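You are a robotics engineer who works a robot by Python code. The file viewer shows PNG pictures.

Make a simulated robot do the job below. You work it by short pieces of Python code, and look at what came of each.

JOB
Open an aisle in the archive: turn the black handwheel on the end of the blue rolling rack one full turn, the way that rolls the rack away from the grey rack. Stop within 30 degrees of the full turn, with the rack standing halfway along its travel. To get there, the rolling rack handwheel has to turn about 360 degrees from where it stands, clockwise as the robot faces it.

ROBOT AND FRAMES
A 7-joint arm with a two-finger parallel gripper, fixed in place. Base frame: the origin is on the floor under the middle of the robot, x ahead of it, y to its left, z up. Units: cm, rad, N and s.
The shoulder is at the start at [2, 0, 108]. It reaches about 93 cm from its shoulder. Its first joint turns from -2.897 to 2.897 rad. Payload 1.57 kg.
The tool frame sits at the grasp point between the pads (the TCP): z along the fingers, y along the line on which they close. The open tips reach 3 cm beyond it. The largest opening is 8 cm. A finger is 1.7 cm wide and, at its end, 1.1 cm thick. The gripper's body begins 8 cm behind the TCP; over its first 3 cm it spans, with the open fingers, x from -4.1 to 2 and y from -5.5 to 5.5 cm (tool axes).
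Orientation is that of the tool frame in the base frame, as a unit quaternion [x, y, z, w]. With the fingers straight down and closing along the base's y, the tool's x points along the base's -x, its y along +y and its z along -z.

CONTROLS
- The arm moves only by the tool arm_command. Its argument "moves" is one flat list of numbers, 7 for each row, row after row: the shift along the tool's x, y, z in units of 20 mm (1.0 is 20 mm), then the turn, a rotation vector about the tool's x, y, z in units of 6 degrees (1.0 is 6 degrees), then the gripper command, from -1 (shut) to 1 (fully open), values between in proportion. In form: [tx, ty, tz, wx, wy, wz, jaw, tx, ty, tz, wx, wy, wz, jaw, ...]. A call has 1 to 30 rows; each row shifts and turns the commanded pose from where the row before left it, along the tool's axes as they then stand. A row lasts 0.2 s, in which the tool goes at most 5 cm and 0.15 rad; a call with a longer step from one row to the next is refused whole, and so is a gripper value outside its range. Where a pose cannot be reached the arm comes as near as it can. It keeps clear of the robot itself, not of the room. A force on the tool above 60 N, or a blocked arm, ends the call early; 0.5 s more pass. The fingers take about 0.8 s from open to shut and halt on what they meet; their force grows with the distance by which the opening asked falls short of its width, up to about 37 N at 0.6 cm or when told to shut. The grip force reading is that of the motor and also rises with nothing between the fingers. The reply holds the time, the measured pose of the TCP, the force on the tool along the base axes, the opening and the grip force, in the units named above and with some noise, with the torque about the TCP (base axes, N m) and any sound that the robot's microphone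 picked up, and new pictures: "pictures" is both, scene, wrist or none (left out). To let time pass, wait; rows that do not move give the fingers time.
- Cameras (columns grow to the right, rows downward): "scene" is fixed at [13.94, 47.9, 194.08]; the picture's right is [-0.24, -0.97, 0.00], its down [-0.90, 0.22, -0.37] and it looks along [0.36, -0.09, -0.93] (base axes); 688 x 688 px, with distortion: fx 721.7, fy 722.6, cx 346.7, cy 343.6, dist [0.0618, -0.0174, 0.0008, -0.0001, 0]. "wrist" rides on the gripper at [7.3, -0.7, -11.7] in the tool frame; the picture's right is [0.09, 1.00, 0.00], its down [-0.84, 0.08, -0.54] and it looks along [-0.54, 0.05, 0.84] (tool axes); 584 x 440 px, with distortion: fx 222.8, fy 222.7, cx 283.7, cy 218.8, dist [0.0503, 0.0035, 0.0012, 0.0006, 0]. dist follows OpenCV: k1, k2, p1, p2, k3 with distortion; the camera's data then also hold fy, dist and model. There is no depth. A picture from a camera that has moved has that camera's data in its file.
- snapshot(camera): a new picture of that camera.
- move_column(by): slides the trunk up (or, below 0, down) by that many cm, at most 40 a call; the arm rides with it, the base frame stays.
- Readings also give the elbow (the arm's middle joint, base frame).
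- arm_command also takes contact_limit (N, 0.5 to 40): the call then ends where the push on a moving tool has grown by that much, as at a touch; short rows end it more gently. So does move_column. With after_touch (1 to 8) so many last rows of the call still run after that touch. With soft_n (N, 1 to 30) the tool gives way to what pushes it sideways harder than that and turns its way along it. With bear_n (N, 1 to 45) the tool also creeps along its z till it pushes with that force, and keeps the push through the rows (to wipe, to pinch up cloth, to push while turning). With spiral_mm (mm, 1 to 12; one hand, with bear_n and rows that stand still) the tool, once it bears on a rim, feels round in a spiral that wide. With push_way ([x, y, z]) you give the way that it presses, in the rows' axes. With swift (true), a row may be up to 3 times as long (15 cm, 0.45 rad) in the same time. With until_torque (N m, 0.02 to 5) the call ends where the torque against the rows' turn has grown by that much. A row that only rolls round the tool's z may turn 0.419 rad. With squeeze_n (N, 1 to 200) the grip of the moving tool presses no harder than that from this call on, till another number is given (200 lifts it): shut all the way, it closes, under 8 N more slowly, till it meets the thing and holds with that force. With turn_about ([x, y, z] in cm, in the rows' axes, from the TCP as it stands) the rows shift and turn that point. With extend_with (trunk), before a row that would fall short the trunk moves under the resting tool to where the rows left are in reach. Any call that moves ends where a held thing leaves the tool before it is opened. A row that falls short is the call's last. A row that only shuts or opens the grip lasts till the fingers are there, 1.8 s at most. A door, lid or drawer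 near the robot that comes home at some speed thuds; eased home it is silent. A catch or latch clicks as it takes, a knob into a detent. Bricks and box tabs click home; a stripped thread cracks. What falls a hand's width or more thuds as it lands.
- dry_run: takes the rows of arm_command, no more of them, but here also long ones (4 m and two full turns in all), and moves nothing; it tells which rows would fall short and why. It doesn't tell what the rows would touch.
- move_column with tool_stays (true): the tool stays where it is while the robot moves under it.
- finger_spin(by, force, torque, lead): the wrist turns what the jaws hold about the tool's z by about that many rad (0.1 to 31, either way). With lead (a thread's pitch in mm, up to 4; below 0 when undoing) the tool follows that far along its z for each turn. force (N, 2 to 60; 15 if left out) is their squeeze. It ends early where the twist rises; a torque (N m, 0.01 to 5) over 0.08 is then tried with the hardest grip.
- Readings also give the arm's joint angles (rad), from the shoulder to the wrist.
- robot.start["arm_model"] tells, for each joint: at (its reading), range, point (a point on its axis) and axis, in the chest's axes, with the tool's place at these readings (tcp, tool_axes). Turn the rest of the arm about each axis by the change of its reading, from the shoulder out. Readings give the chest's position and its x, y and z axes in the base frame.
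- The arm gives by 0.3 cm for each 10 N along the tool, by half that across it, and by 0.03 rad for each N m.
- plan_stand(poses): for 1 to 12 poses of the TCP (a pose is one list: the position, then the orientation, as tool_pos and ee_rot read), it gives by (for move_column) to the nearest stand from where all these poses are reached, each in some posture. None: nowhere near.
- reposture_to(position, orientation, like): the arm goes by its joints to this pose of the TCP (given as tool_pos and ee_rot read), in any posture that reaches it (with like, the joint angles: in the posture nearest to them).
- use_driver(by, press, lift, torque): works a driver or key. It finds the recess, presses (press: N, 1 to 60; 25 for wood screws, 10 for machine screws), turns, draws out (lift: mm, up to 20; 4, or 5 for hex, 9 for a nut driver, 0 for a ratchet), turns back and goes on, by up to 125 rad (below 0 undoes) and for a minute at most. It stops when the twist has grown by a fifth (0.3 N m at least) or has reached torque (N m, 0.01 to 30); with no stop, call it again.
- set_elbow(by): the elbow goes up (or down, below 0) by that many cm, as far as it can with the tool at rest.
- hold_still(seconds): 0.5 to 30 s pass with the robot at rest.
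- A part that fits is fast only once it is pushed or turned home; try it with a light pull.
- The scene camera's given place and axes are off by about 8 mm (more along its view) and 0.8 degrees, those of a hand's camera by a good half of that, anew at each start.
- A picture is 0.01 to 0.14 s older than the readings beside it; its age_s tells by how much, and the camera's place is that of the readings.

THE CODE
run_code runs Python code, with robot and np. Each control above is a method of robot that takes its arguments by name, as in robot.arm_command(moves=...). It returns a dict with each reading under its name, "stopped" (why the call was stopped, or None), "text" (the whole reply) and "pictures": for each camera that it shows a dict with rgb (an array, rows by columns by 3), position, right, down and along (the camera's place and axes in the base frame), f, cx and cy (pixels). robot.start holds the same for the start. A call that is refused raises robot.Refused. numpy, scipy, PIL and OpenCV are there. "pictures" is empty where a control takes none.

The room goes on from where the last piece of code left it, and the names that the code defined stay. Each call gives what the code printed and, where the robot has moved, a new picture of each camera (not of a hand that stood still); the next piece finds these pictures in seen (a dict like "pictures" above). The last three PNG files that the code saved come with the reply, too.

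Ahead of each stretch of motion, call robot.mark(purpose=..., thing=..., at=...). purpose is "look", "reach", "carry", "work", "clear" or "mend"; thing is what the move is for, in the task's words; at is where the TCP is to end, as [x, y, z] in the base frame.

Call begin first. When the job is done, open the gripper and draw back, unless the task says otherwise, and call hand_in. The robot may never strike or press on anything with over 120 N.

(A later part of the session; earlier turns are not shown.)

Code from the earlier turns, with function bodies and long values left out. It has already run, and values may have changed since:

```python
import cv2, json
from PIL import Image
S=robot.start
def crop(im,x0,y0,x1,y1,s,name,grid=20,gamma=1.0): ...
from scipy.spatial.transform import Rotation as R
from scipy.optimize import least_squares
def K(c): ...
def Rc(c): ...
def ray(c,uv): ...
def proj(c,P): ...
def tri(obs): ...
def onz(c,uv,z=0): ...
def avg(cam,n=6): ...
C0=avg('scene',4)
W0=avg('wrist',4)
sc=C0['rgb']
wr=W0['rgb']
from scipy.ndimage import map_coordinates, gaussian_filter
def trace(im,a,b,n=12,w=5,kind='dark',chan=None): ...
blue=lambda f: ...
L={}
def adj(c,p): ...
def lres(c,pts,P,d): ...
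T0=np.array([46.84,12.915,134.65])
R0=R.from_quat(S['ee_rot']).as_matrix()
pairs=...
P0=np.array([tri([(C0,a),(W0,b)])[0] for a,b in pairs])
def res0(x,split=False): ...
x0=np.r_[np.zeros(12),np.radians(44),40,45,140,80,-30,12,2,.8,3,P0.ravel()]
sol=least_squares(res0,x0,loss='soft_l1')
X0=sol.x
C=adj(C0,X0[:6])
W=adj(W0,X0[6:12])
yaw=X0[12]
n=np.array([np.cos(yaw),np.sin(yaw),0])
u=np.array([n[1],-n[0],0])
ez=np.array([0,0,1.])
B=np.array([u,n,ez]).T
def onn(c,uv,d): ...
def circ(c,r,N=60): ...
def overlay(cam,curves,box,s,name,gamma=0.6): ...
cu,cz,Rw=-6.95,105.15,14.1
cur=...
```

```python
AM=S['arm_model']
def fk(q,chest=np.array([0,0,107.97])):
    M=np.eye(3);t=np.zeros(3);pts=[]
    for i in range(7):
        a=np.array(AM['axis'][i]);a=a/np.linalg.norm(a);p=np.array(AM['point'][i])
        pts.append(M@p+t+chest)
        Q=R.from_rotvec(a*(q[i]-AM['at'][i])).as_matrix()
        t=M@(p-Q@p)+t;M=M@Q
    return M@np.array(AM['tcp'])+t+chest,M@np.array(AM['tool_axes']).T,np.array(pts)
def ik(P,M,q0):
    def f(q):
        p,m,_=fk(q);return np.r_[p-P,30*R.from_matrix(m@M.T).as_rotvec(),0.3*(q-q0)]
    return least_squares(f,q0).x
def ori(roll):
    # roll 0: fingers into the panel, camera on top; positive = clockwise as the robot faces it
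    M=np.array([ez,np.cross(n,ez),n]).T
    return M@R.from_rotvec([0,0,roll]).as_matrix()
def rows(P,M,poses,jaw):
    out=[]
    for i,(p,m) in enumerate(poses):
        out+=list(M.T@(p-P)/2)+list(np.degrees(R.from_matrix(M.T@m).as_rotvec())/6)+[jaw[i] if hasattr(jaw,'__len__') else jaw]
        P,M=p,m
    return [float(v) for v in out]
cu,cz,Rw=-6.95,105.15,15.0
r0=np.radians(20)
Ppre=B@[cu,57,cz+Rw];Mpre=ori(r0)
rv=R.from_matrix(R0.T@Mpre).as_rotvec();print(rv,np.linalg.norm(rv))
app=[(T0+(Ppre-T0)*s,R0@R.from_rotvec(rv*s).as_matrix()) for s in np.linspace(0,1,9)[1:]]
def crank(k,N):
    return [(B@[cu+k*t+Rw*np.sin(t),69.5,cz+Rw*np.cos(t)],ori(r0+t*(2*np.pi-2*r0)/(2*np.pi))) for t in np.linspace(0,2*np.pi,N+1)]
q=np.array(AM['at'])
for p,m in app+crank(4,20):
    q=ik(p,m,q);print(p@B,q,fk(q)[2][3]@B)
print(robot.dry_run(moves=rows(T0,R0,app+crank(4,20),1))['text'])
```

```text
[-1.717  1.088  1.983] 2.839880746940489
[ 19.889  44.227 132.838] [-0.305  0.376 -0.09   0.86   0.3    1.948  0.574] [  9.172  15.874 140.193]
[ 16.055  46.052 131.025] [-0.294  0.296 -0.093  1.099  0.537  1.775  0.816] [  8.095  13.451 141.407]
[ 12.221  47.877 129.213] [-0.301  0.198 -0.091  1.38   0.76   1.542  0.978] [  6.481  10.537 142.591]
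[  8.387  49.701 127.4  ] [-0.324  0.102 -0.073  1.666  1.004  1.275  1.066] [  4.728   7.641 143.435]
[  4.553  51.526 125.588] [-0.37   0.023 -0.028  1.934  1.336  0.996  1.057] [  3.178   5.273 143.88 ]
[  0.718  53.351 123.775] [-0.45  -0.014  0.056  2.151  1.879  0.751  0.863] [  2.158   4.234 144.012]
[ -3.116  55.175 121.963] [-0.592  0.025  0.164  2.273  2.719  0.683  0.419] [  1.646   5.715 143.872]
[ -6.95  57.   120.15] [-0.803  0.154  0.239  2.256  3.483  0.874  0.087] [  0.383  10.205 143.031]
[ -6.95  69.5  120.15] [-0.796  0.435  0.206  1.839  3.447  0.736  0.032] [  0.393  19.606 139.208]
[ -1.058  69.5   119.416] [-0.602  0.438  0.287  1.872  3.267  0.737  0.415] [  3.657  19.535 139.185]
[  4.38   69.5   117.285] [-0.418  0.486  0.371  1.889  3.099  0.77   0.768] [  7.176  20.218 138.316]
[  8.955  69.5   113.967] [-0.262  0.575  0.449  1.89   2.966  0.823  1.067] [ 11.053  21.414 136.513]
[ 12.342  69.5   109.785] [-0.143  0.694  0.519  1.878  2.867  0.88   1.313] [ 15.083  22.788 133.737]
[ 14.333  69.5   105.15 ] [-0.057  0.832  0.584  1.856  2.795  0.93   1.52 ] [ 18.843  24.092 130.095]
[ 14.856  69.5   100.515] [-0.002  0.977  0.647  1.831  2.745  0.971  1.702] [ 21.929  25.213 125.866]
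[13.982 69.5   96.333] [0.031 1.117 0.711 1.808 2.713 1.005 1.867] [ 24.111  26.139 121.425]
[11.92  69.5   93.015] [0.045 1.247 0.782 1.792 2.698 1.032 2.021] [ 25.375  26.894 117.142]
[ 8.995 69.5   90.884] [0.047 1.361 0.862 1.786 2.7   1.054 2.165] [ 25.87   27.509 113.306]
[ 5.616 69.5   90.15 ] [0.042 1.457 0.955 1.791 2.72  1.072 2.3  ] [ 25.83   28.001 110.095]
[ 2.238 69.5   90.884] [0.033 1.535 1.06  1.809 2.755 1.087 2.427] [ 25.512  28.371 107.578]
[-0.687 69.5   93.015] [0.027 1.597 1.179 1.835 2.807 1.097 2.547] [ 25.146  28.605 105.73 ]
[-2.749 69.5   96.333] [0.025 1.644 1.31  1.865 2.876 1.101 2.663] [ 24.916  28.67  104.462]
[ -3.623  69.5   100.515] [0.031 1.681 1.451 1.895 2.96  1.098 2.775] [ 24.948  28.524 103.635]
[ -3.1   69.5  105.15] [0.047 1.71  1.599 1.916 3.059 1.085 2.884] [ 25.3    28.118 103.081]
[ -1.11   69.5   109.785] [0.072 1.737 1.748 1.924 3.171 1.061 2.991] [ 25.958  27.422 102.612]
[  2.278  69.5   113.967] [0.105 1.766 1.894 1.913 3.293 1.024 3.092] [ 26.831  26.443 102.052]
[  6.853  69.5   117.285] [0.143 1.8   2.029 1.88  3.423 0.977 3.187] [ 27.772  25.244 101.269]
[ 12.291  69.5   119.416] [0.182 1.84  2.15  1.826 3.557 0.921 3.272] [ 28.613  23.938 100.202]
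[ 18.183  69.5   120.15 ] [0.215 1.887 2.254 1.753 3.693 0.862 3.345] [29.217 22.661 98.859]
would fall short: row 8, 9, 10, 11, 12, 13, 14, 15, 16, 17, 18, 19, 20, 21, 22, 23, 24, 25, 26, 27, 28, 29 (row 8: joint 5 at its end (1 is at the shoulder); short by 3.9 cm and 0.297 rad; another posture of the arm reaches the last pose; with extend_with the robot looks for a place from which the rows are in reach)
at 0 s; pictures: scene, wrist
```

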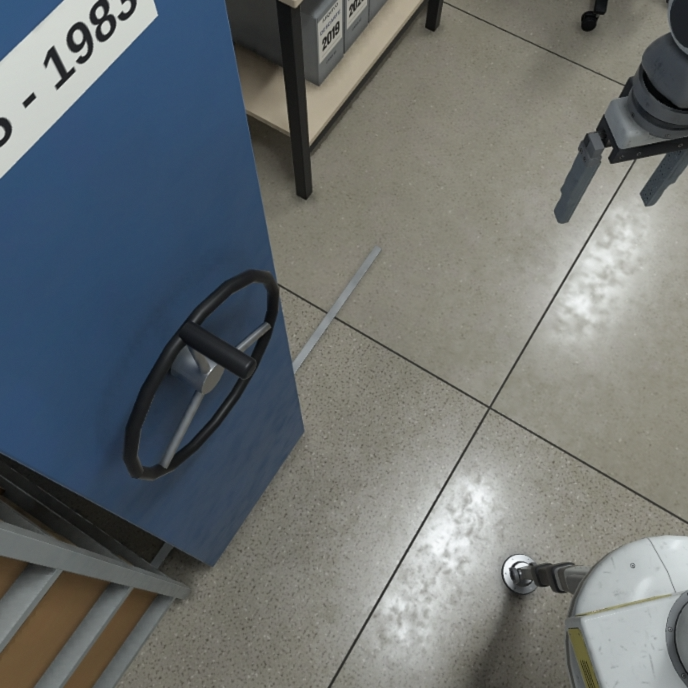

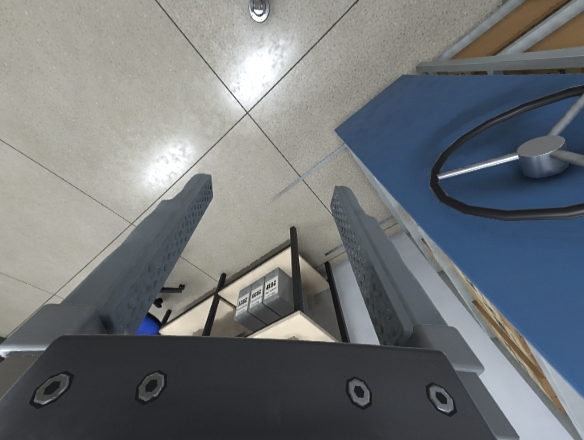

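```python
def ik3(P,M,q0,j3=0):
    def f(q):
        p,m,_=fk(q);return np.r_[p-P,30*R.from_matrix(m@M.T).as_rotvec(),0.01*(q-q0),3*(q[2]-j3)]
    return least_squares(f,q0).x
r0=np.radians(28);Ppre=B@[cu,58,cz+Rw];Mpre=ori(r0)
qpre=ik3(Ppre,Mpre,np.array([-.95,.15,0,2.25,.35,-.87,-2.8]),-0.1);print(qpre)
q0=np.array(AM['at'])
for s in np.linspace(0,1,11):
    p,m,pts=fk(q0+(qpre-q0)*s);print(round(s,1),p@B,(p+3*m[:,2])@B,m[:,2]@B)
for k in(2.5,5):
    q=qpre
    for p,m in crank(k,12):
        q=ik3(p,m,q,0);print(k,p@B,q)
```

```text
[-1.112  0.173 -0.1    2.225  0.315 -0.848 -2.847]
0.0 [ 23.72   42.406 134.61 ] [ 23.72   42.406 131.61 ] [-0.  0. -1.]
0.1 [ 22.163  48.507 131.463] [ 22.286  48.976 128.502] [ 0.041  0.156 -0.987]
0.2 [ 19.612  54.02  128.667] [ 19.788  54.961 125.824] [ 0.059  0.313 -0.948]
0.3 [ 16.305  58.675 126.256] [ 16.481  60.065 123.604] [ 0.059  0.463 -0.884]
0.4 [ 12.517  62.268 124.243] [ 12.66   64.069 121.848] [ 0.048  0.6   -0.798]
0.5 [  8.529  64.664 122.625] [  8.626  66.824 120.545] [ 0.032  0.72  -0.693]
0.6 [  4.6    65.795 121.39 ] [  4.654  68.254 119.671] [ 0.018  0.819 -0.573]
0.7 [  0.949  65.648 120.528] [  0.971  68.341 119.206] [ 0.007  0.898 -0.44 ]
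0.8 [ -2.258  64.252 120.031] [ -2.253  67.115 119.134] [ 0.001  0.954 -0.299]
0.9 [ -4.91   61.674 119.903] [ -4.911  64.639 119.448] [-0.     0.988 -0.151]
1.0 [ -6.95  58.   120.15] [ -6.95  61.   120.15] [-0.  1.  0.]
2.5 [ -6.95  69.5  120.15] [-0.96   0.428 -0.     1.839  0.279 -0.715 -2.866]
2.5 [  1.859  69.5   118.14 ] [-0.769  0.443  0.     1.885 -0.014 -0.758 -2.2  ]
2.5 [  8.658  69.5   112.65 ] [-0.621  0.556  0.     1.897 -0.203 -0.893 -1.64 ]
2.5 [ 11.977  69.5   105.15 ] [-0.551  0.726  0.     1.879 -0.264 -1.049 -1.193]
2.5 [11.276 69.5   97.65 ] [-0.566  0.9    0.     1.844 -0.231 -1.183 -0.796]
2.5 [ 7.095 69.5   92.16 ] [-0.655  1.028  0.     1.813 -0.13  -1.273 -0.404]
2.5 [ 0.904 69.5   90.15 ] [-0.79   1.076  0.     1.798  0.012 -1.304 -0.003]
2.5 [-5.287 69.5   92.16 ] [-0.925  1.03   0.     1.808  0.153 -1.27   0.397]
2.5 [-9.468 69.5   97.65 ] [-1.013  0.903  0.     1.836  0.254 -1.18   0.786]
2.5 [-10.169  69.5   105.15 ] [-1.028  0.73   0.     1.87   0.288 -1.047  1.179]
2.5 [ -6.85  69.5  112.65] [-0.958  0.56   0.     1.891  0.231 -0.893  1.622]
2.5 [ -0.051  69.5   118.14 ] [-0.811  0.444  0.     1.884  0.047 -0.758  2.177]
2.5 [  8.758  69.5   120.15 ] [-0.619  0.424  0.     1.845 -0.246 -0.713  2.841]
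5 [ -6.95  69.5  120.15] [-0.96   0.428 -0.     1.839  0.279 -0.715 -2.866]
5 [  3.168  69.5   118.14 ] [-0.74   0.444  0.     1.884 -0.056 -0.758 -2.17 ]
5 [ 11.276  69.5   112.65 ] [-0.566  0.566  0.     1.879 -0.275 -0.893 -1.593]
5 [ 15.904  69.5   105.15 ] [-0.471  0.744  0.     1.839 -0.359 -1.041 -1.139]
5 [16.512 69.5   97.65 ] [-0.459  0.919  0.     1.791 -0.35  -1.162 -0.74 ]
5 [13.64 69.5  92.16] [-0.517  1.043  0.     1.765 -0.277 -1.249 -0.353]
5 [ 8.758 69.5   90.15 ] [-0.619  1.082  0.     1.776 -0.166 -1.292  0.046]
5 [ 3.876 69.5   92.16 ] [-0.725  1.025  0.     1.823 -0.056 -1.278  0.458]
5 [ 1.004 69.5   97.65 ] [-0.788  0.886  0.     1.884  0.01  -1.199  0.881]
5 [  1.612  69.5   105.15 ] [-0.775  0.706  0.     1.924 -0.005 -1.06   1.329]
5 [  6.24  69.5  112.65] [-0.673  0.55   0.     1.909 -0.136 -0.893  1.854]
5 [ 14.348  69.5   118.14 ] [-0.502  0.483  0.     1.817 -0.403 -0.771  2.507]
5 [ 24.466  69.5   120.15 ] [-0.311  0.539  0.     1.651 -0.717 -0.758  3.217]
at 0 s; pictures: none, as the robot has not moved
```

```python
def approach(N,qe,Pe,ss=None):
    out=[]
    for s in (np.linspace(0,1,N+1)[1:] if ss is None else ss):
        ql=q0+(qe-q0)*s;P=T0+(Pe-T0)*s
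        def f(x):
            q=ql.copy();q[[0,1,3]]=x;return fk(q)[0]-P
        ql[[0,1,3]]=least_squares(f,ql[[0,1,3]]).x
        out.append((P,R.from_matrix(fk(ql)[1]).as_matrix()))
    return out
r0=np.radians(30);Ppre=B@[cu,58,cz+Rw];Mpre=ori(r0)
qpre=ik3(Ppre,Mpre,qpre,-0.1)
A30=approach(30,qpre,Ppre);mv=np.array(rows(T0,R0,A30,1)).reshape(-1,7)
print(np.radians(6*np.linalg.norm(mv[:,3:6],axis=1)))
print(robot.dry_run(moves=list(mv.ravel()))['text'])
for k in(2,3.5,5):
    print(k,robot.dry_run(moves=rows(T0,R0,approach(15,qpre,Ppre)+crank(k,14),1))['text'])
```

```text
[0.136 0.136 0.135 0.135 0.134 0.133 0.132 0.13  0.129 0.128 0.126 0.125 0.124 0.122 0.121 0.12  0.119 0.118 0.117 0.117 0.116 0.116 0.116 0.116 0.117 0.118
 0.118 0.119 0.12  0.122]
every row is in reach
2 every row is in reach
3.5 every row is in reach
5 every row is in reach
at 0 s; pictures: scene, wrist
```

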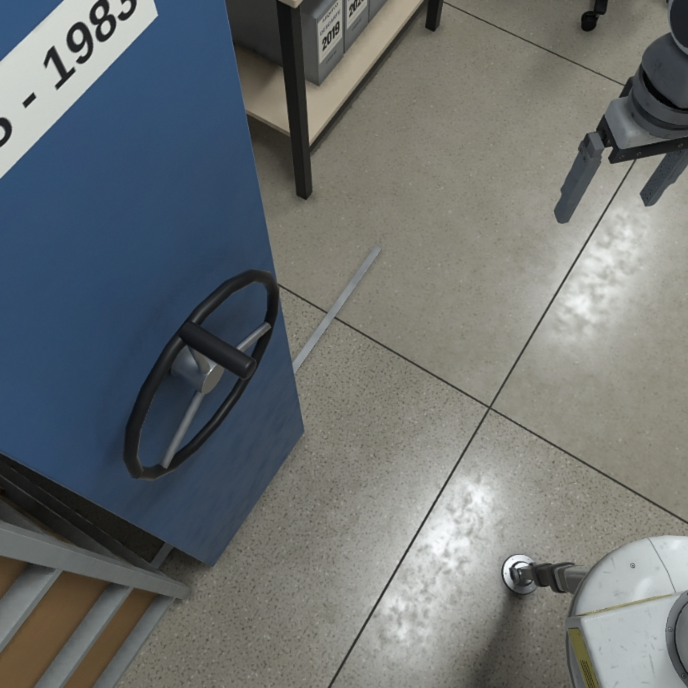

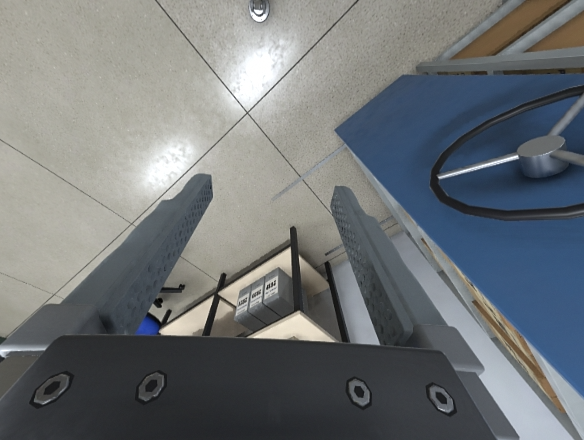

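```python
robot.mark(purpose='reach',thing='handle of the black handwheel',at=[float(v) for v in Ppre])
r=robot.arm_command(moves=rows(T0,R0,A30,1))
print(r['text']);print(np.array(r['tool_pos'])@B,R.from_matrix(Mpre.T@R.from_quat(r['ee_rot']).as_matrix()).as_rotvec())
```

```text
time_s: 6.5
tool_pos: [36.29, 45.78, 120.11]
ee_rot: [0.702, 0.088, 0.563, -0.427]
force: [-0.7, -0.5, 0.0]
ft_torque: [0.01, 0.04, 0.04]
grip_width: 7.95
grasp_force: 0.0
joint angles: [-1.054, 0.178, -0.03, 2.225, 0.335, -0.859, -2.838]
elbow: [6.71, 8.45, 142.84]
joints allow a turn about the tool's z of: [6.283, -0.175]
trunk travel left (down, up): [-26.0, 22.0]
chest position: [-0.01, -0.01, 107.97]
chest axes: [[1.0, 0.0, 0.0], [0.0, 1.0, 0.0001], [0.0, -0.0001, 1.0]]
[ -7.074  57.989 120.11 ] [-0.005  0.002  0.001]
at 6 s; pictures: scene, wrist
```

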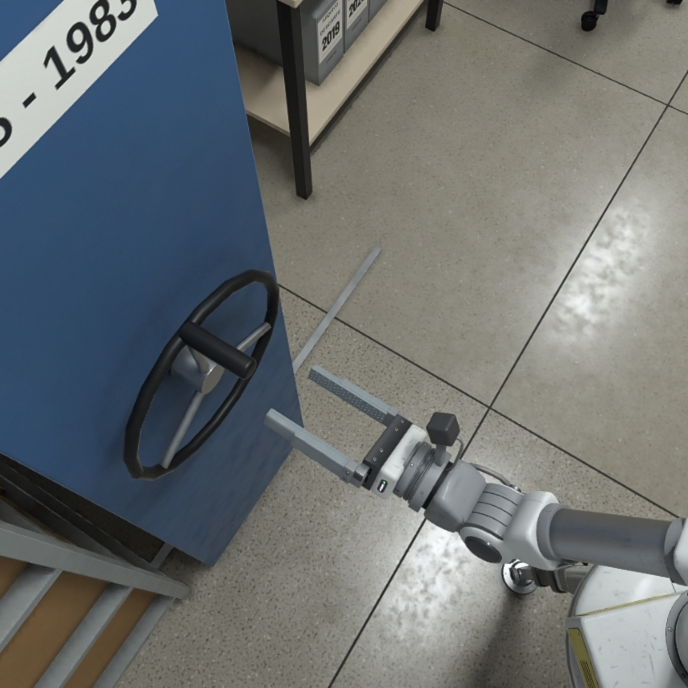

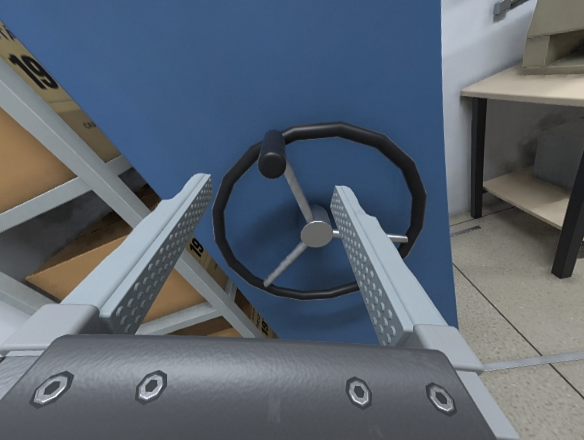

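```python
r1=r;T1=np.array(r['tool_pos']);R1=R.from_quat(r['ee_rot']).as_matrix()
C1=avg('scene',3);W1=avg('wrist',3)
wt=np.r_[R0.T@X0[6:9],R0.T@X0[9:12]]
def wadj(c,M,wt): return adj(c,np.r_[M@wt[:3],M@wt[3:]])
Wc=wadj(W1,R1,wt);Cc=adj(C1,X0[:6])
Ft=np.array([[.75,-3.975,3],[-.75,-3.975,3],[.75,3.975,3],[-.75,3.975,3]])@R1.T+T1
cur=[(circ([cu,74.17,cz],2.4),(255,0,0)),(circ([cu,75.15,cz],Rw),(0,255,0)),(circ([cu,75.0,cz+Rw],1.3),(255,255,0)),(circ([cu,66.2,cz+Rw],1.3),(255,255,0)),(Ft[:2],(255,0,0)),(Ft[2:],(255,0,0))]
overlay(Cc,cur,(105,255,345,495),5,'a.png');overlay(Wc,cur,(200,110,440,310),5,'b.png')
crop(W1['rgb'],240,115,420,300,6,'c.png',grid=10,gamma=.6)
```

```text
at 6 s; pictures: a.png, b.png, c.png
```

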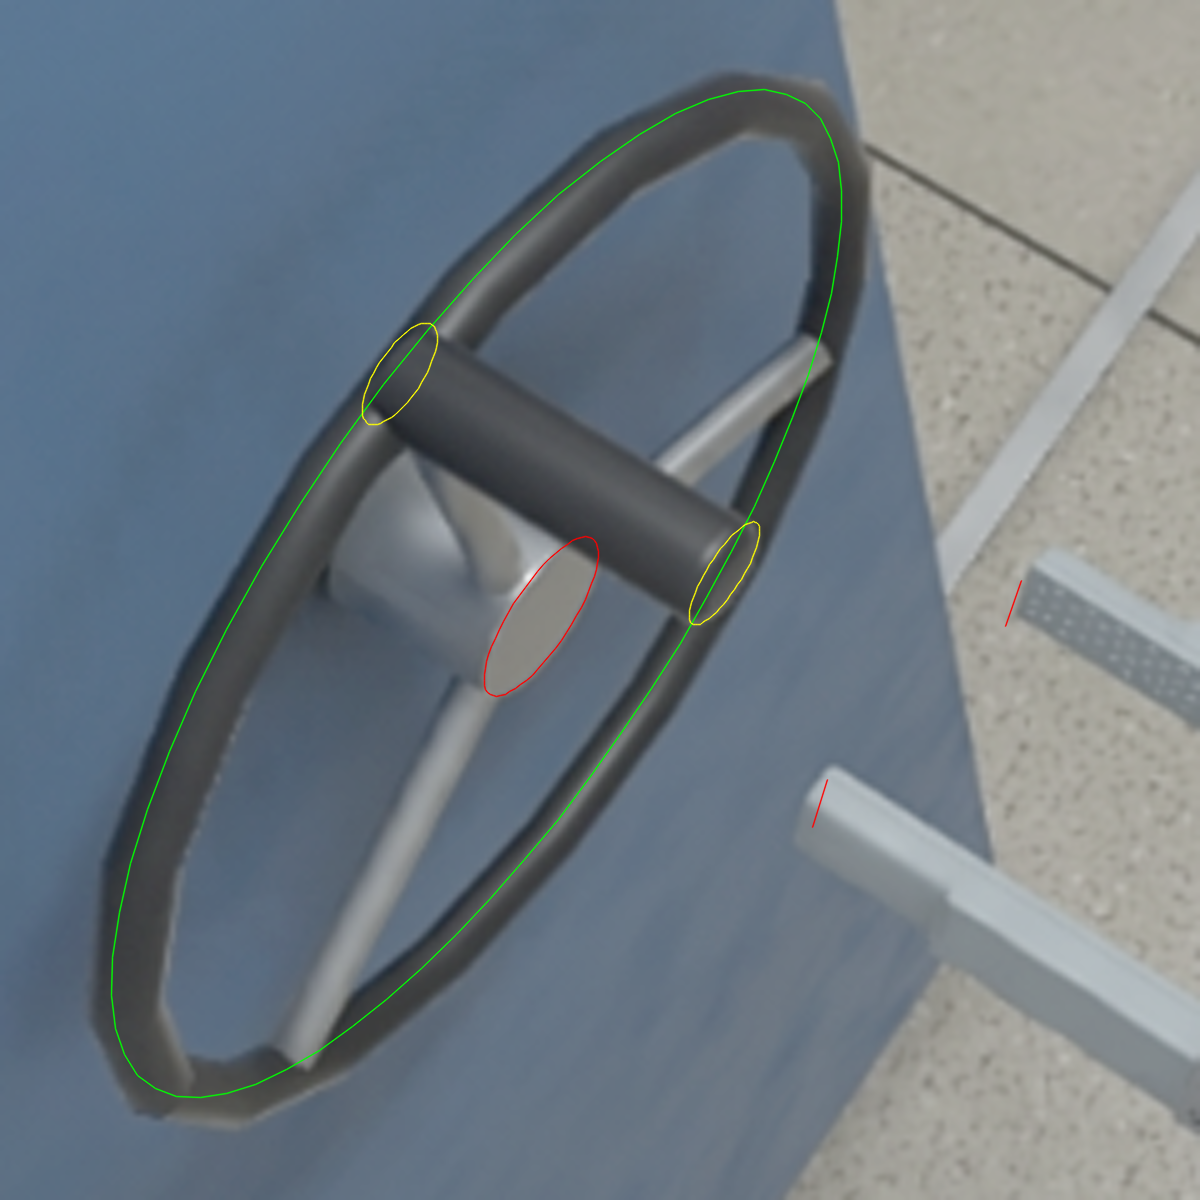

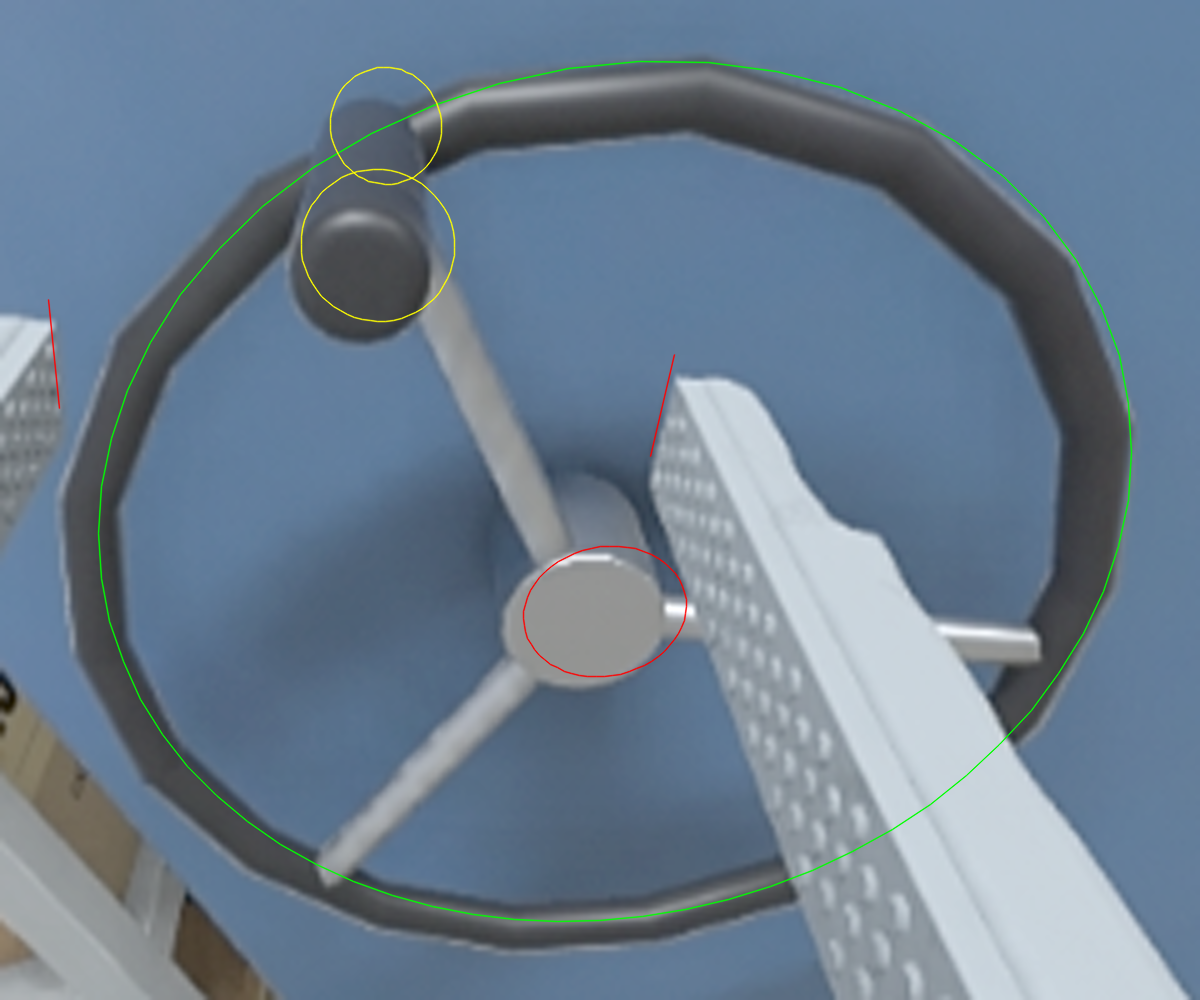

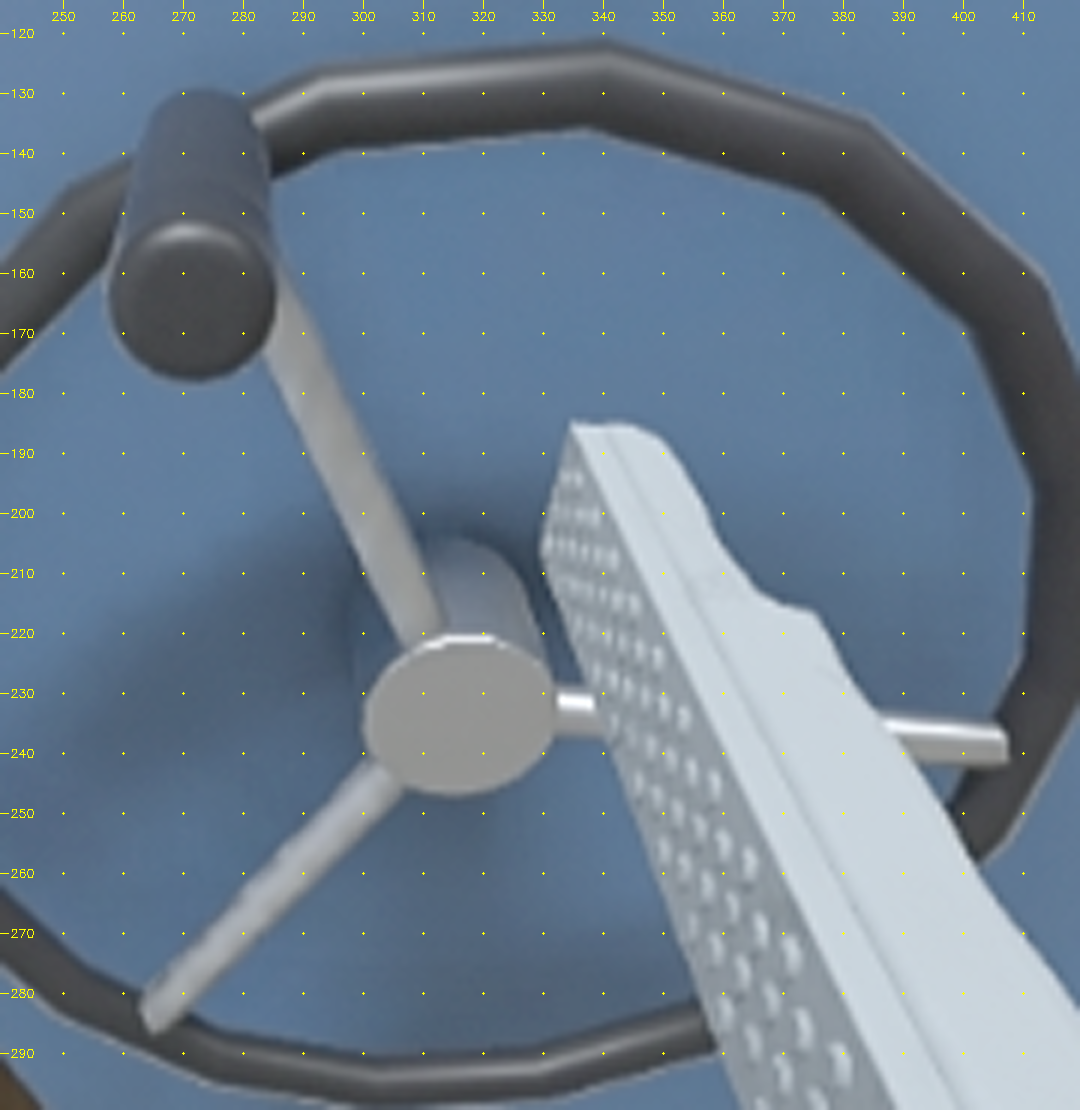

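```python
print(R0.T@(W0['position']-T0),R1.T@(W1['position']-T1));print(R0.T@Rc(W0));print(R1.T@Rc(W1))
print(fk(np.array(r1['joint angles']))[0],T1, W1['position'], r1['pictures'].keys(), seen['wrist']['position'])
rr=robot.snapshot(camera='wrist');print(rr['text'])
crop(C1['rgb'],255,355,425,505,7,'a.png',grid=10,gamma=.7)
crop(W1['rgb'],180,150,360,230,6,'b.png',grid=10,gamma=.9)
crop(W1['rgb'],20,360,480,420,3,'c.png',grid=20,gamma=.9)
```

```text
[  7.4    -0.798 -11.708] [  7.057  -0.71  -11.705]
[[ 0.092 -0.836 -0.541]
 [ 0.996  0.076  0.052]
 [-0.002 -0.543  0.839]]
[[ 0.095 -0.837 -0.539]
 [ 0.995  0.08   0.051]
 [ 0.001 -0.541  0.841]]
[ 36.32   45.786 119.96 ] [ 36.29  45.78 120.11] [ 29.96  35.52 126.59] dict_keys([]) [ 29.96  35.52 126.59]
taken
at 6 s; pictures: a.png, b.png, c.png
```

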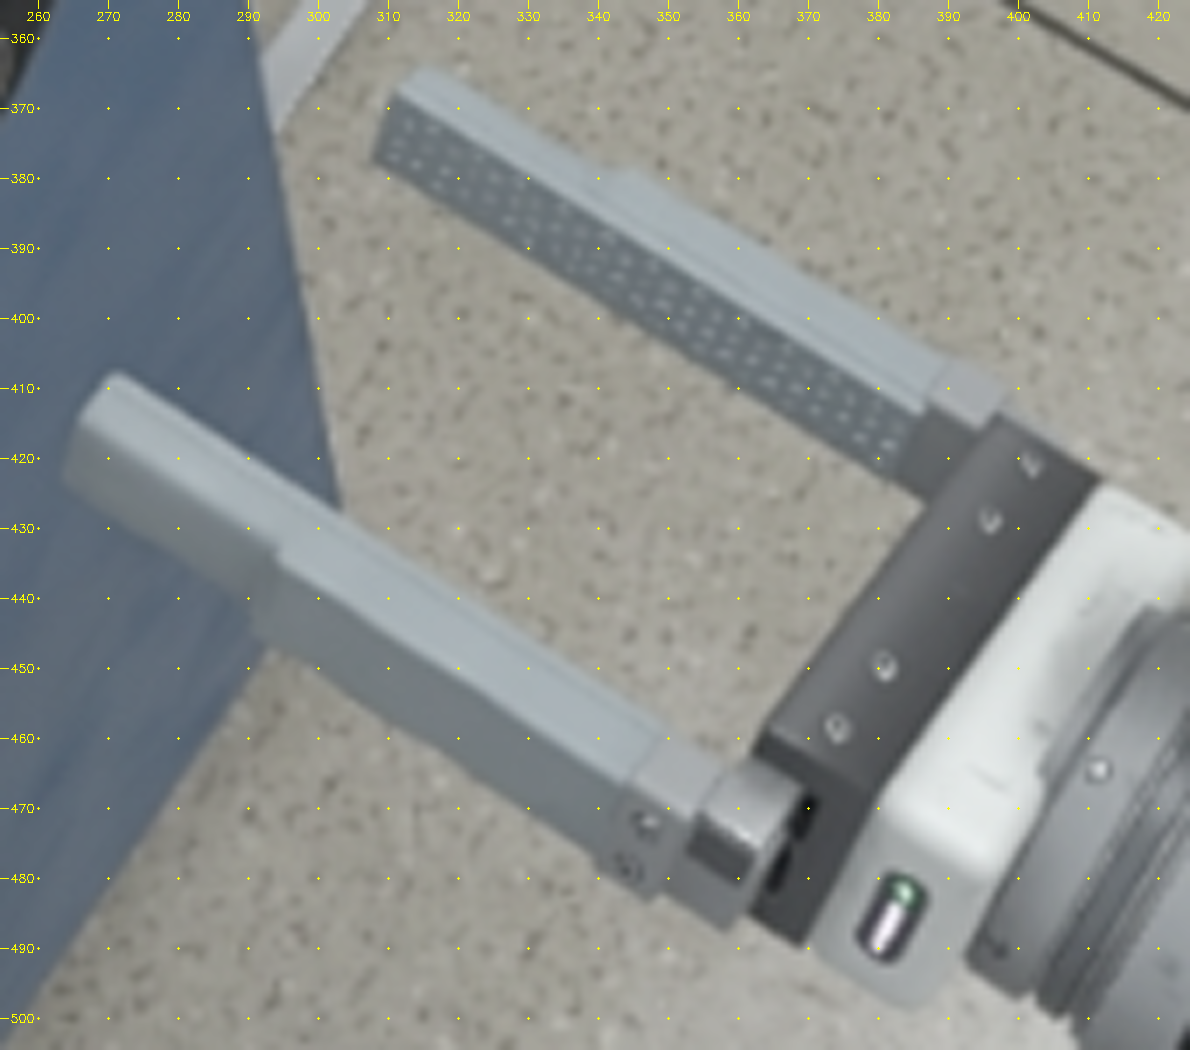

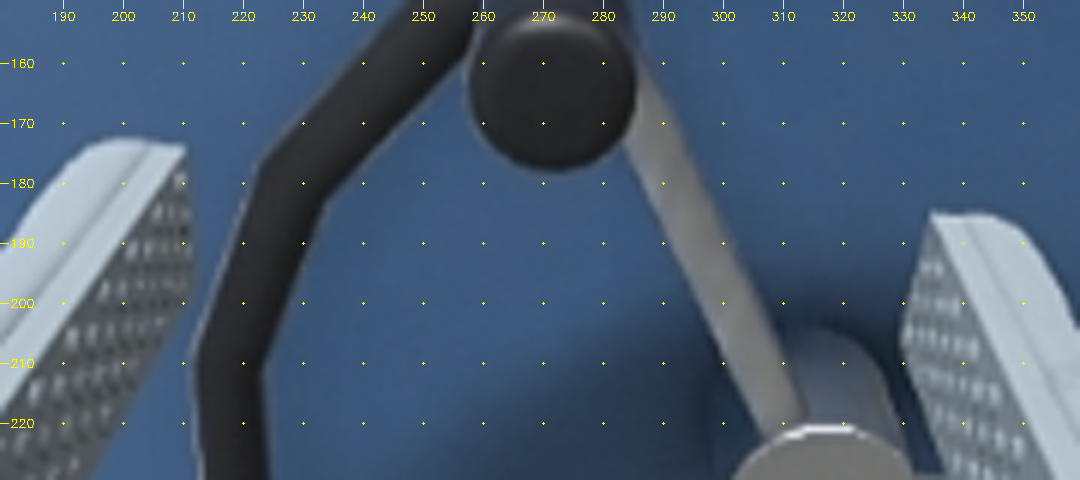

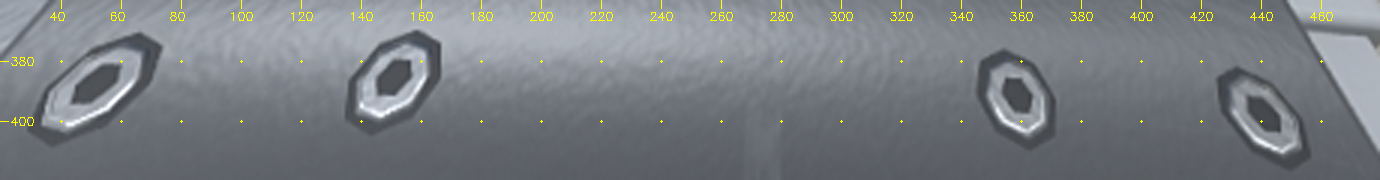

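```python
w1=W1['rgb']
L['1R']=trace(w1,(441,5),(456,315),12,kind='edge',chan=blue)
L['1L']=np.vstack([trace(w1,(5,24),(155,192),10,kind='edge',chan=blue),trace(w1,(212,255),(278,335),5,w=4,kind='edge',chan=blue)])
Mct=R.from_matrix([R0.T@Rc(W0),R1.T@Rc(W1)]).mean().as_matrix();pct=np.array([7.3,-.72,-11.7])
def hand(c):
    M=R.from_matrix(Rc(c)@Mct.T).as_matrix();return np.array(c['position'])-M@pct,M
def res1(x,split=False):
    C=adj(C0,x[:6]);yaw,a,b,c2,pn,pl,pr,pz,fw,fz=x[12:22]
    cu,nh,cz,Rw,th,nt,Rs,ns,sx,sy1,sy2,sz=x[22:34]
    Wa=adj(W0,x[34:40]);Wb=adj(W1,x[40:46]);H=[hand(Wa),hand(Wb)]
    Wa=wadj(Wa,H[0][1],x[6:12]);Wb=wadj(Wb,H[1][1],x[6:12])
    n=np.array([np.cos(yaw),np.sin(yaw),0]);u=np.array([n[1],-n[0],0]);z=ez;Bm=np.array([u,n,z]).T
    r={}
    r['prior']=np.r_[(x[:3]@Rc(C0))/[.6,.6,1.5],x[3:6]/0.009,(x[6:9]@Mct)/[.45,.45,1],x[9:12]/0.006,(fw-0.8)/0.1,(fz-3)/0.1,x[34:37]/.1,x[37:40]/.002,x[40:43]/.1,x[43:46]/.002,(cu-(pl+pr)/2)/.1]
    for k,cam in(('s',C),('w',Wa)):
        r[k+'A']=lres(cam,L[k+'A'][::2],a*n,u)/.4;r[k+'B']=lres(cam,L[k+'B'][::2],b*u,n)/.4;r[k+'C']=lres(cam,L[k+'C'][::2],c2*u,n)/.4
        r[k+'Bot']=lres(cam,L[k+'Bot'][::2],pn*n+pz*z,u)/.7
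    for k,cam in(('s',C),('w',Wa),('1',Wb)):
        r[k+'R']=lres(cam,L[k+'R'][::2],pn*n+pr*u,z)/.7;r[k+'L']=lres(cam,L[k+'L'][::2],pn*n+pl*u,z)/.7
    pt=lambda rad,a,d:Bm@[cu+rad*np.sin(a),d,cz+rad*np.cos(a)]
    P=np.array([pt(0,0,nh),pt(Rs,th+2*np.pi/3,ns),pt(Rs,th-2*np.pi/3,ns),pt(Rw,th,nt)])
    r['ws']=(proj(C,P)-[(212.7,377.8),(268.5,324),(163.5,465.5),(249.3,368.7)]).ravel()/.6
    r['wa']=(proj(Wa,P[:2])-[(540,145.3),(437.5,176.5)]).ravel()/.6
    r['wb']=(proj(Wb,P)-[(316.2,233.9),(407,238.8),(264.3,284.8),(271.5,164.5)]).ravel()/.6
    F=np.array([[fw,-3.975,fz],[-fw,-3.975,fz],[fw,3.975,fz],[-fw,3.975,fz],[sx,sy1,sz],[sx,sy2,sz],[sx,-sy2,sz],[sx,-sy1,sz]])
    Fa=F@H[0][1].T+H[0][0];Fb=F@H[1][1].T+H[1][0]
    r['fs']=(proj(C,Fa[[0,1,4,5,6]])-[(645,205.7),(639.5,193.3),(621.3,156.5),(638.5,153.5),(680,144.8)]).ravel()/.7
    r['fs1']=(proj(C,Fb[[0,2,3,4,5,6,7]])-[(271.5,407.5),(310.8,367.5),(307.5,377.3),(402,420.7),(396,429),(381,449.8),(374.3,458.5)]).ravel()/.7
    r['fw']=(proj(Wb,Fb)-[(210.3,173.8),(212,195),(334.7,185),(329.7,206.5),(440.7,398.7),(359,392),(151,386.3),(52.5,389)]).ravel()/1.2
    return r if split else np.concatenate(list(r.values()))
x1=np.r_[X0[:6],wt,X0[12:22],cu,74.17,cz,15,0,66.2,14.1,74.7,1.8,3.3,1.8,-8.67,np.zeros(12)]
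sol=least_squares(res1,x1,loss='soft_l1',x_scale='jac');X1=sol.x
sd=np.sqrt(np.diag(np.linalg.inv(sol.jac.T@sol.jac)))
print(X1[:6],X1[6:12],np.degrees(X1[12]),X1[13:22],X1[22:34],sd[22:34],X1[34:],sep='\n')
for k,v in res1(X1,True).items(): print(k,np.round(v,1))
yaw=X1[12];n=np.array([np.cos(yaw),np.sin(yaw),0]);u=np.array([n[1],-n[0],0]);B=np.array([u,n,ez]).T
Hp,HM=hand(adj(W1,X1[40:46]));print('hand by camera',Hp@B,'reading',T1@B,'cmd',Ppre@B,HM[:,2]@B)
```

```text
[-0.77  -0.15   0.592 -0.007 -0.004  0.018]
[-0.663  0.687  1.091 -0.008 -0.005 -0.004]
44.96377717579621
[ 40.06   47.93  171.639  79.8   -27.886  14.027   2.119   0.777   2.982]
[ -6.968  74.118 105.197  14.833   0.001  66.232  14.207  74.671   1.84    3.335   1.837  -8.813]
[0.183 0.195 0.156 0.133 0.003 0.17  0.083 0.181 0.054 0.04  0.024 0.108]
[ 0.006  0.171 -0.045 -0.001 -0.    -0.     0.006 -0.138  0.056 -0.    -0.    -0.001]
prior [ 0.5  0.7 -0.5 -0.8 -0.4  2.   1.4  0.   1.3 -1.3 -0.8 -0.7 -0.2 -0.2  0.1  1.7 -0.5 -0.4 -0.2 -0.   0.1 -1.4  0.6 -0.2 -0.2 -0.5 -0.4]
sA [ 0.2  0.   0.1 -0.  -0.   0.1 -0.  -0.2 -0.2  0. ]
sB [-0.  -0.2 -0.1 -0.  -0.2  0.   0.1  0.  -0.1]
sC [-0.1  0.   0.1  0.1]
sBot [0.2 0.1 0.2 0. ]
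wA [-0.1  0.  -0.2 -0.  -0.1  0.1 -0.1  0.1 -0.1  0.3]
wB [ 0.1  0.1  0.1  0.1 -0.1  0.2  0.2  0.1]
wC [-0.1 -0.5  0.1 -0.3  0.3  0.3]
wBot [-0.4 -0.4 -0.1]
sR [ 0.3  0.3  0.4 -0.1  0.   0.1 -0.1 -0. ]
sL [ 0.   0.  -0.1 -0.4  0.3  0.2]
wR [ 0.2 -0.1  0.4  0.2  0.1  0.7 -0.1]
wL [-0.  -0.3 -0.5 -0.5 -0.6]
1R [-0.5 -0.3 -0.3 -0.4 -0.4 -0.3]
1L [-0.3  0.4  0.1  0.1  0.1  0.2  0.2  0.5]
ws [ 0.8 -0.9 -0.1  0.3  0.2  1.1  0.  -0.1]
wa [ 0.1  0.7 -0.4  0.3]
wb [-0.1  0.3 -0.5 -0.2  0.3 -0.5 -0.1  0.1]
fs [-0.5  0.7 -0.6  0.1  0.6 -0.3  0.2 -0.8  0.2 -0.1]
fs1 [ 1.1 -0.4  0.2  0.7  0.1  0.3 -0.4  0.2 -0.2 -0.1 -0.3 -0.2  0.   0.1]
fw [ 1.1  0.4  1.2  0.8 -0.9  0.1 -0.8 -0.9 -0.1 -0.5  0.2 -0.   0.1  0.2 -0.3 -0. ]
hand by camera [ -6.74   57.944 119.967] reading [ -6.747  58.028 120.11 ] cmd [ -6.623  58.038 120.15 ] [0.011 1.    0.001]
at 6 s; pictures: none, as the robot has not moved
```

```python
cu,cz,Rw=-6.93,105.25,14.87
Pc,Mc=Ppre.copy(),Mpre.copy()
LOG=[]
def go(poses,jaw,**kw):
    global Pc,Mc,r
    r=robot.arm_command(moves=rows(Pc,Mc,poses,jaw),**kw)
    Pc,Mc=poses[-1]
    Mm=R.from_quat(r['ee_rot']).as_matrix()
    print(r['text'])
    print('cmd',Pc@B,'meas',np.array(r['tool_pos'])@B,'roterr',R.from_matrix(Mm@Mc.T).as_rotvec()@B,'F',np.array(r['force'])@B,'T',np.array(r['ft_torque'])@B,'stopped',r['stopped'])
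    LOG.append((Pc,Mc,r))
    if r['stopped']: Pc,Mc=np.array(r['tool_pos']),Mm
NG=69.8
Pg=B@[cu,NG,cz+Rw];Mg=ori(r0)
robot.mark(purpose='reach',thing='handle of the black handwheel',at=[float(v) for v in Pg])
ss=[.1,.25,.42,.59,.75,.88,.96,1]
go([(Ppre+(Pg-Ppre)*s,Mg) for s in ss]+[(Pg,Mg)]*4,list(np.linspace(.88,.05,8))+[-1]*4)
```

```text
time_s: 9.8
tool_pos: [44.55, 54.19, 120.1]
ee_rot: [0.697, 0.092, 0.567, -0.43]
force: [0.9, -2.3, -0.2]
mean force: [1.47, -2.06, 0.07]
ft_torque: [-0.22, -0.14, -0.96]
grip_width: 2.58
grasp_force: 36.9
joint angles: [-1.052, 0.442, -0.108, 1.827, 0.272, -0.719, -2.786]
elbow: [11.34, 16.02, 139.4]
joints allow a turn about the tool's z of: [6.283, -1.222]
trunk travel left (down, up): [-26.0, 22.0]
chest position: [0.01, -0.01, 108.02]
chest axes: [[1.0, 0.0, -0.0003], [0.0, 1.0, 0.0001], [0.0003, -0.0001, 1.0]]
cmd [ -6.93  69.8  120.12] meas [ -6.861  69.815 120.1  ] roterr [ 0.012 -0.006 -0.005] F [ 2.263 -0.989 -0.2  ] T [-0.056 -0.255 -0.96 ] stopped None
at 10 s; pictures: scene, wrist
```

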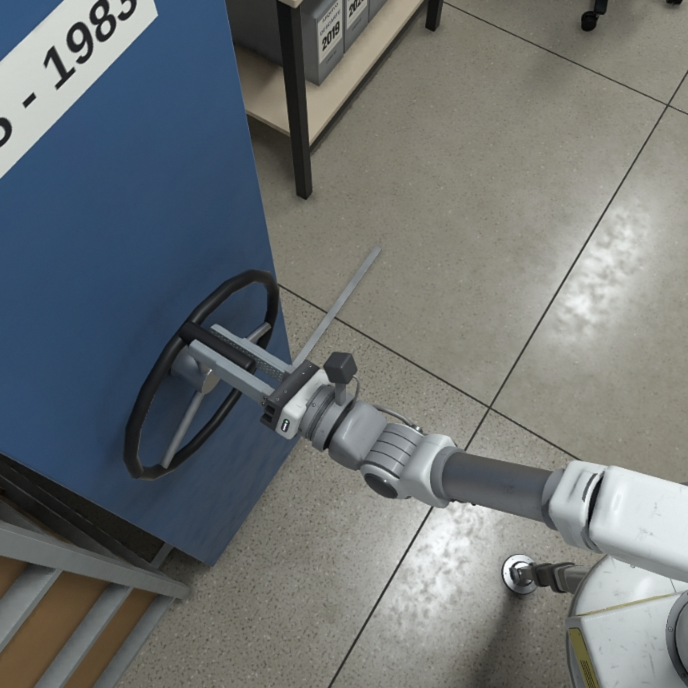

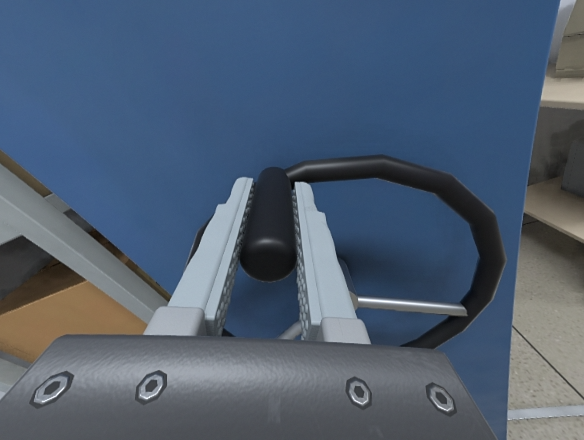

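```python
Yc=R.from_rotvec([0,0,-0.008]).as_matrix()
def pose(t,k,N=None):
    return B@[cu+k*t+Rw*np.sin(t),NG if N is None else N,cz+Rw*np.cos(t)],Yc@ori(r0+t*(2*np.pi-2*r0)/(2*np.pi))
def ease(N,m=3):
    v=np.ones(N);v[:m]=np.arange(1,m+1)/(m+1);v[-m:]=v[:m][::-1];return np.cumsum(v)/v.sum()
Cs=adj(C0,X1[:6]);pn,pl,pr=X1[16:19]
def rack(im,guess,w=14):
    out=[]
    for e,za,zb in((pl,8,85),(pr,8,45),(pr,125,150)):
        a,b=proj(Cs,np.array([[e+guess,pn,za],[e+guess,pn,zb]])@B.T)
        p=trace(im,a,b,12,w=w,kind='edge',chan=blue)
        d=np.array([onn(Cs,q,pn)[0]-e for q in p if 3<q[0]<684 and 3<q[1]<684]);out.append((round(float(np.median(d)),2),round(float(d.std()),2)))
    return out
print('before',rack(sc,0),rack(seen['scene']['rgb'],0))
k=3.3;t1=np.radians(35)
robot.mark(purpose='work',thing='black handwheel of the blue rolling rack',at=[float(v) for v in pose(t1,k)[0]])
go([pose(t1*s,k) for s in ease(12)],-1)
print(rack(robot.snapshot(camera='scene')['pictures']['scene']['rgb'],k*t1))
```

```text
before [(0.04, 0.04), (0.0, 0.03), (0.03, 0.01)] [(0.02, 0.04), (-1.08, 3.16), (0.03, 0.01)]
time_s: 12.5
tool_pos: [51.95, 46.83, 118.01]
ee_rot: [0.7, -0.094, 0.433, -0.56]
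force: [1.2, 0.0, 4.2]
ft_torque: [1.3, -0.83, 0.4]
grip_width: 2.58
grasp_force: 36.7
joint angles: [-0.714, 0.459, 0.033, 1.873, -0.052, -0.761, -2.07]
elbow: [16.23, 12.29, 139.15]
joints allow a turn about the tool's z of: [6.283, -3.316]
trunk travel left (down, up): [-26.0, 22.0]
chest position: [0.03, 0.05, 108.16]
chest axes: [[1.0, 0.0, 0.0004], [0.0, 1.0, 0.0003], [-0.0004, -0.0003, 1.0]]
cmd [  3.615  69.8   117.431] meas [  3.576  69.85  118.01 ] roterr [0.002 0.013 0.002] F [0.848 0.849 4.2  ] T [1.506 0.333 0.4  ] stopped None
[(2.56, 0.04), (2.57, 0.03), (2.61, 0.01)]
at 13 s; pictures: scene, wrist
```

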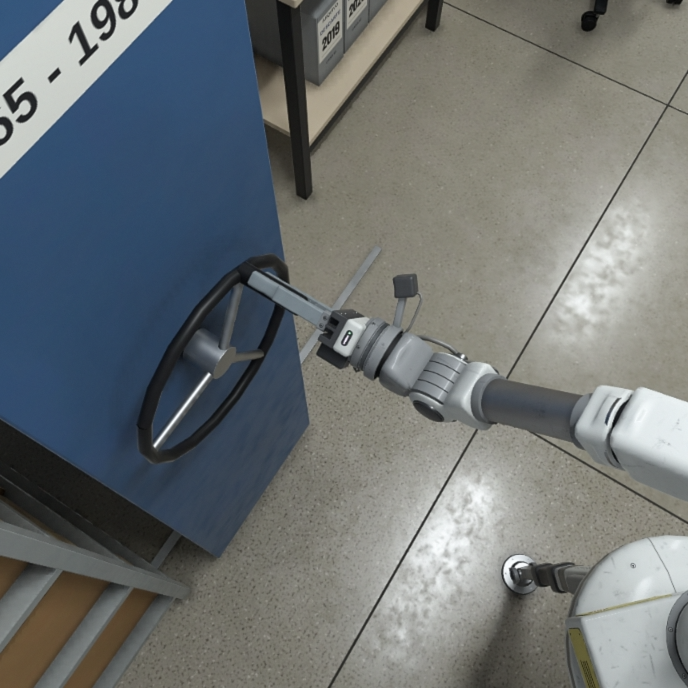

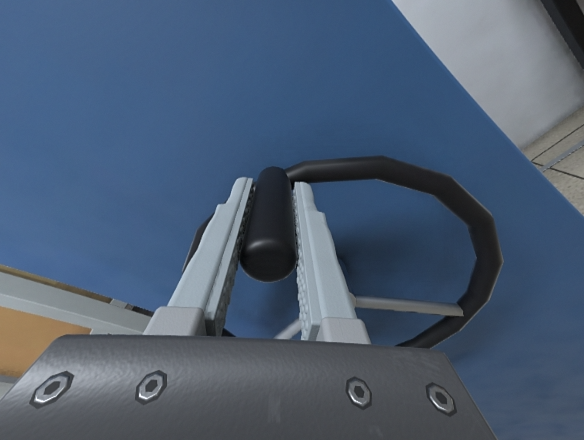

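```python
def wheel_angle(im,d,guess,which=(1,2)):
    g=gaussian_filter(im.astype(float)[...,0],0.8);best=[]
    ths=guess+np.radians(np.arange(-12,12,0.1))
    for j in which:
        sc_=[]
        for t in ths:
            a=t+j*2*np.pi/3;rad=np.linspace(6,12.5,20)
            q=proj(Cs,np.c_[X1[22]+d+rad*np.sin(a),0*rad+X1[29],X1[24]+rad*np.cos(a)]@B.T)
            sc_.append(np.clip(map_coordinates(g,[q[:,1],q[:,0]],order=1),45,70).mean())
        s=np.array(sc_);w=np.clip(s-(s.max()+s.min())/2,0,None);best.append(round(float(np.degrees((w*ths).sum()/w.sum())),1))
    return best
print(wheel_angle(sc,0,0),wheel_angle(seen['scene']['rgb'],2.55,np.radians(32),(0,1,2)))
k=4.58
print(robot.dry_run(moves=rows(Pc,Mc,[pose(t,k) for t in np.radians(np.linspace(40,360,28))]+[pose(2*np.pi,k,56)],-1))['text'])
```

```text
[-1.4, 0.3] [30.4, 32.2, 31.8]
every row is in reach
at 13 s; pictures: scene, wrist
```

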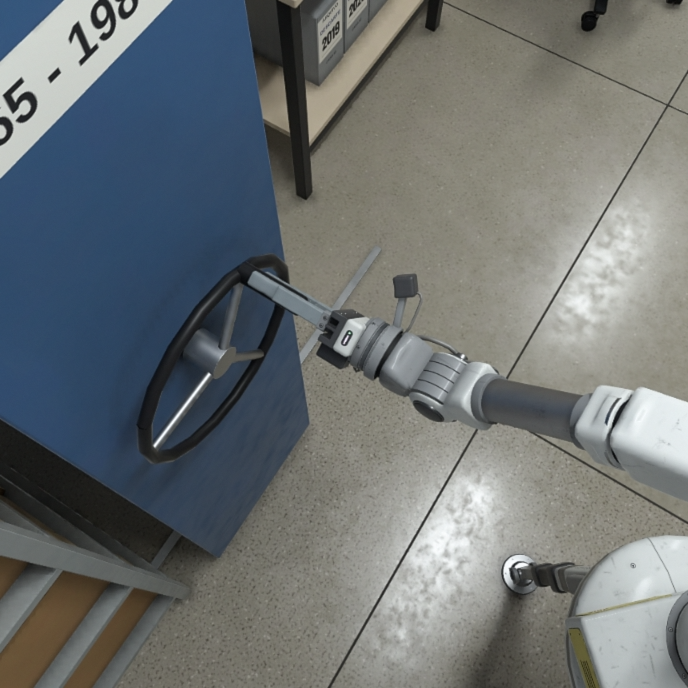

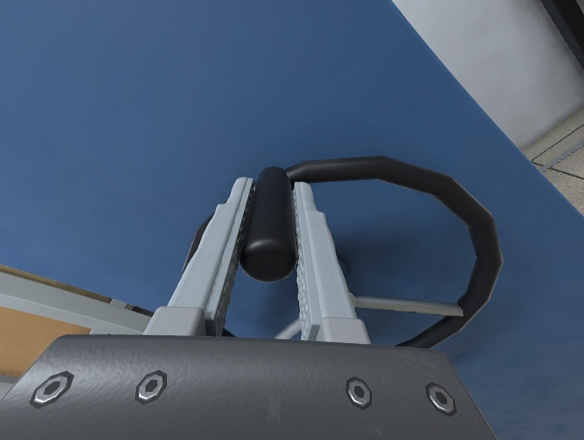

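```python
k=4.6;ta,tb=np.radians(33.5),np.radians(120)
robot.mark(purpose='work',thing='black handwheel of the blue rolling rack',at=[float(v) for v in pose(tb,k)[0]])
go([pose(ta+(tb-ta)*s,k) for s in ease(19)],-1)
im=robot.snapshot(camera='scene')['pictures']['scene']['rgb'];d=rack(im,k*tb);print(d,wheel_angle(im,d[0][0]-.03,tb,(0,1,2)))
```

```text
time_s: 16.8
tool_pos: [60.96, 37.73, 98.17]
ee_rot: [-0.516, 0.483, -0.024, 0.706]
force: [10.7, -8.2, 5.2]
ft_torque: [0.17, 0.52, 0.57]
grip_width: 2.51
grasp_force: 37.0
joint angles: [-0.208, 0.948, 0.342, 1.785, -0.41, -1.065, -0.942]
elbow: [32.39, 7.8, 126.5]
joints allow a turn about the tool's z of: [5.76, -3.84]
trunk travel left (down, up): [-26.0, 22.0]
chest position: [0.03, -0.13, 107.99]
chest axes: [[1.0, 0.0, -0.0006], [0.0, 1.0, 0.0009], [0.0006, -0.0009, 1.0]]
cmd [15.582 69.8   97.815] meas [16.382 69.795 98.17 ] roterr [-0.     0.02   0.008] F [13.363  1.776  5.2  ] T [-0.248  0.488  0.57 ] stopped None
[(9.68, 0.09), (9.71, 0.03), (9.75, 0.01)] [115.2, 117.3, 114.5]
at 17 s; pictures: scene, wrist
```

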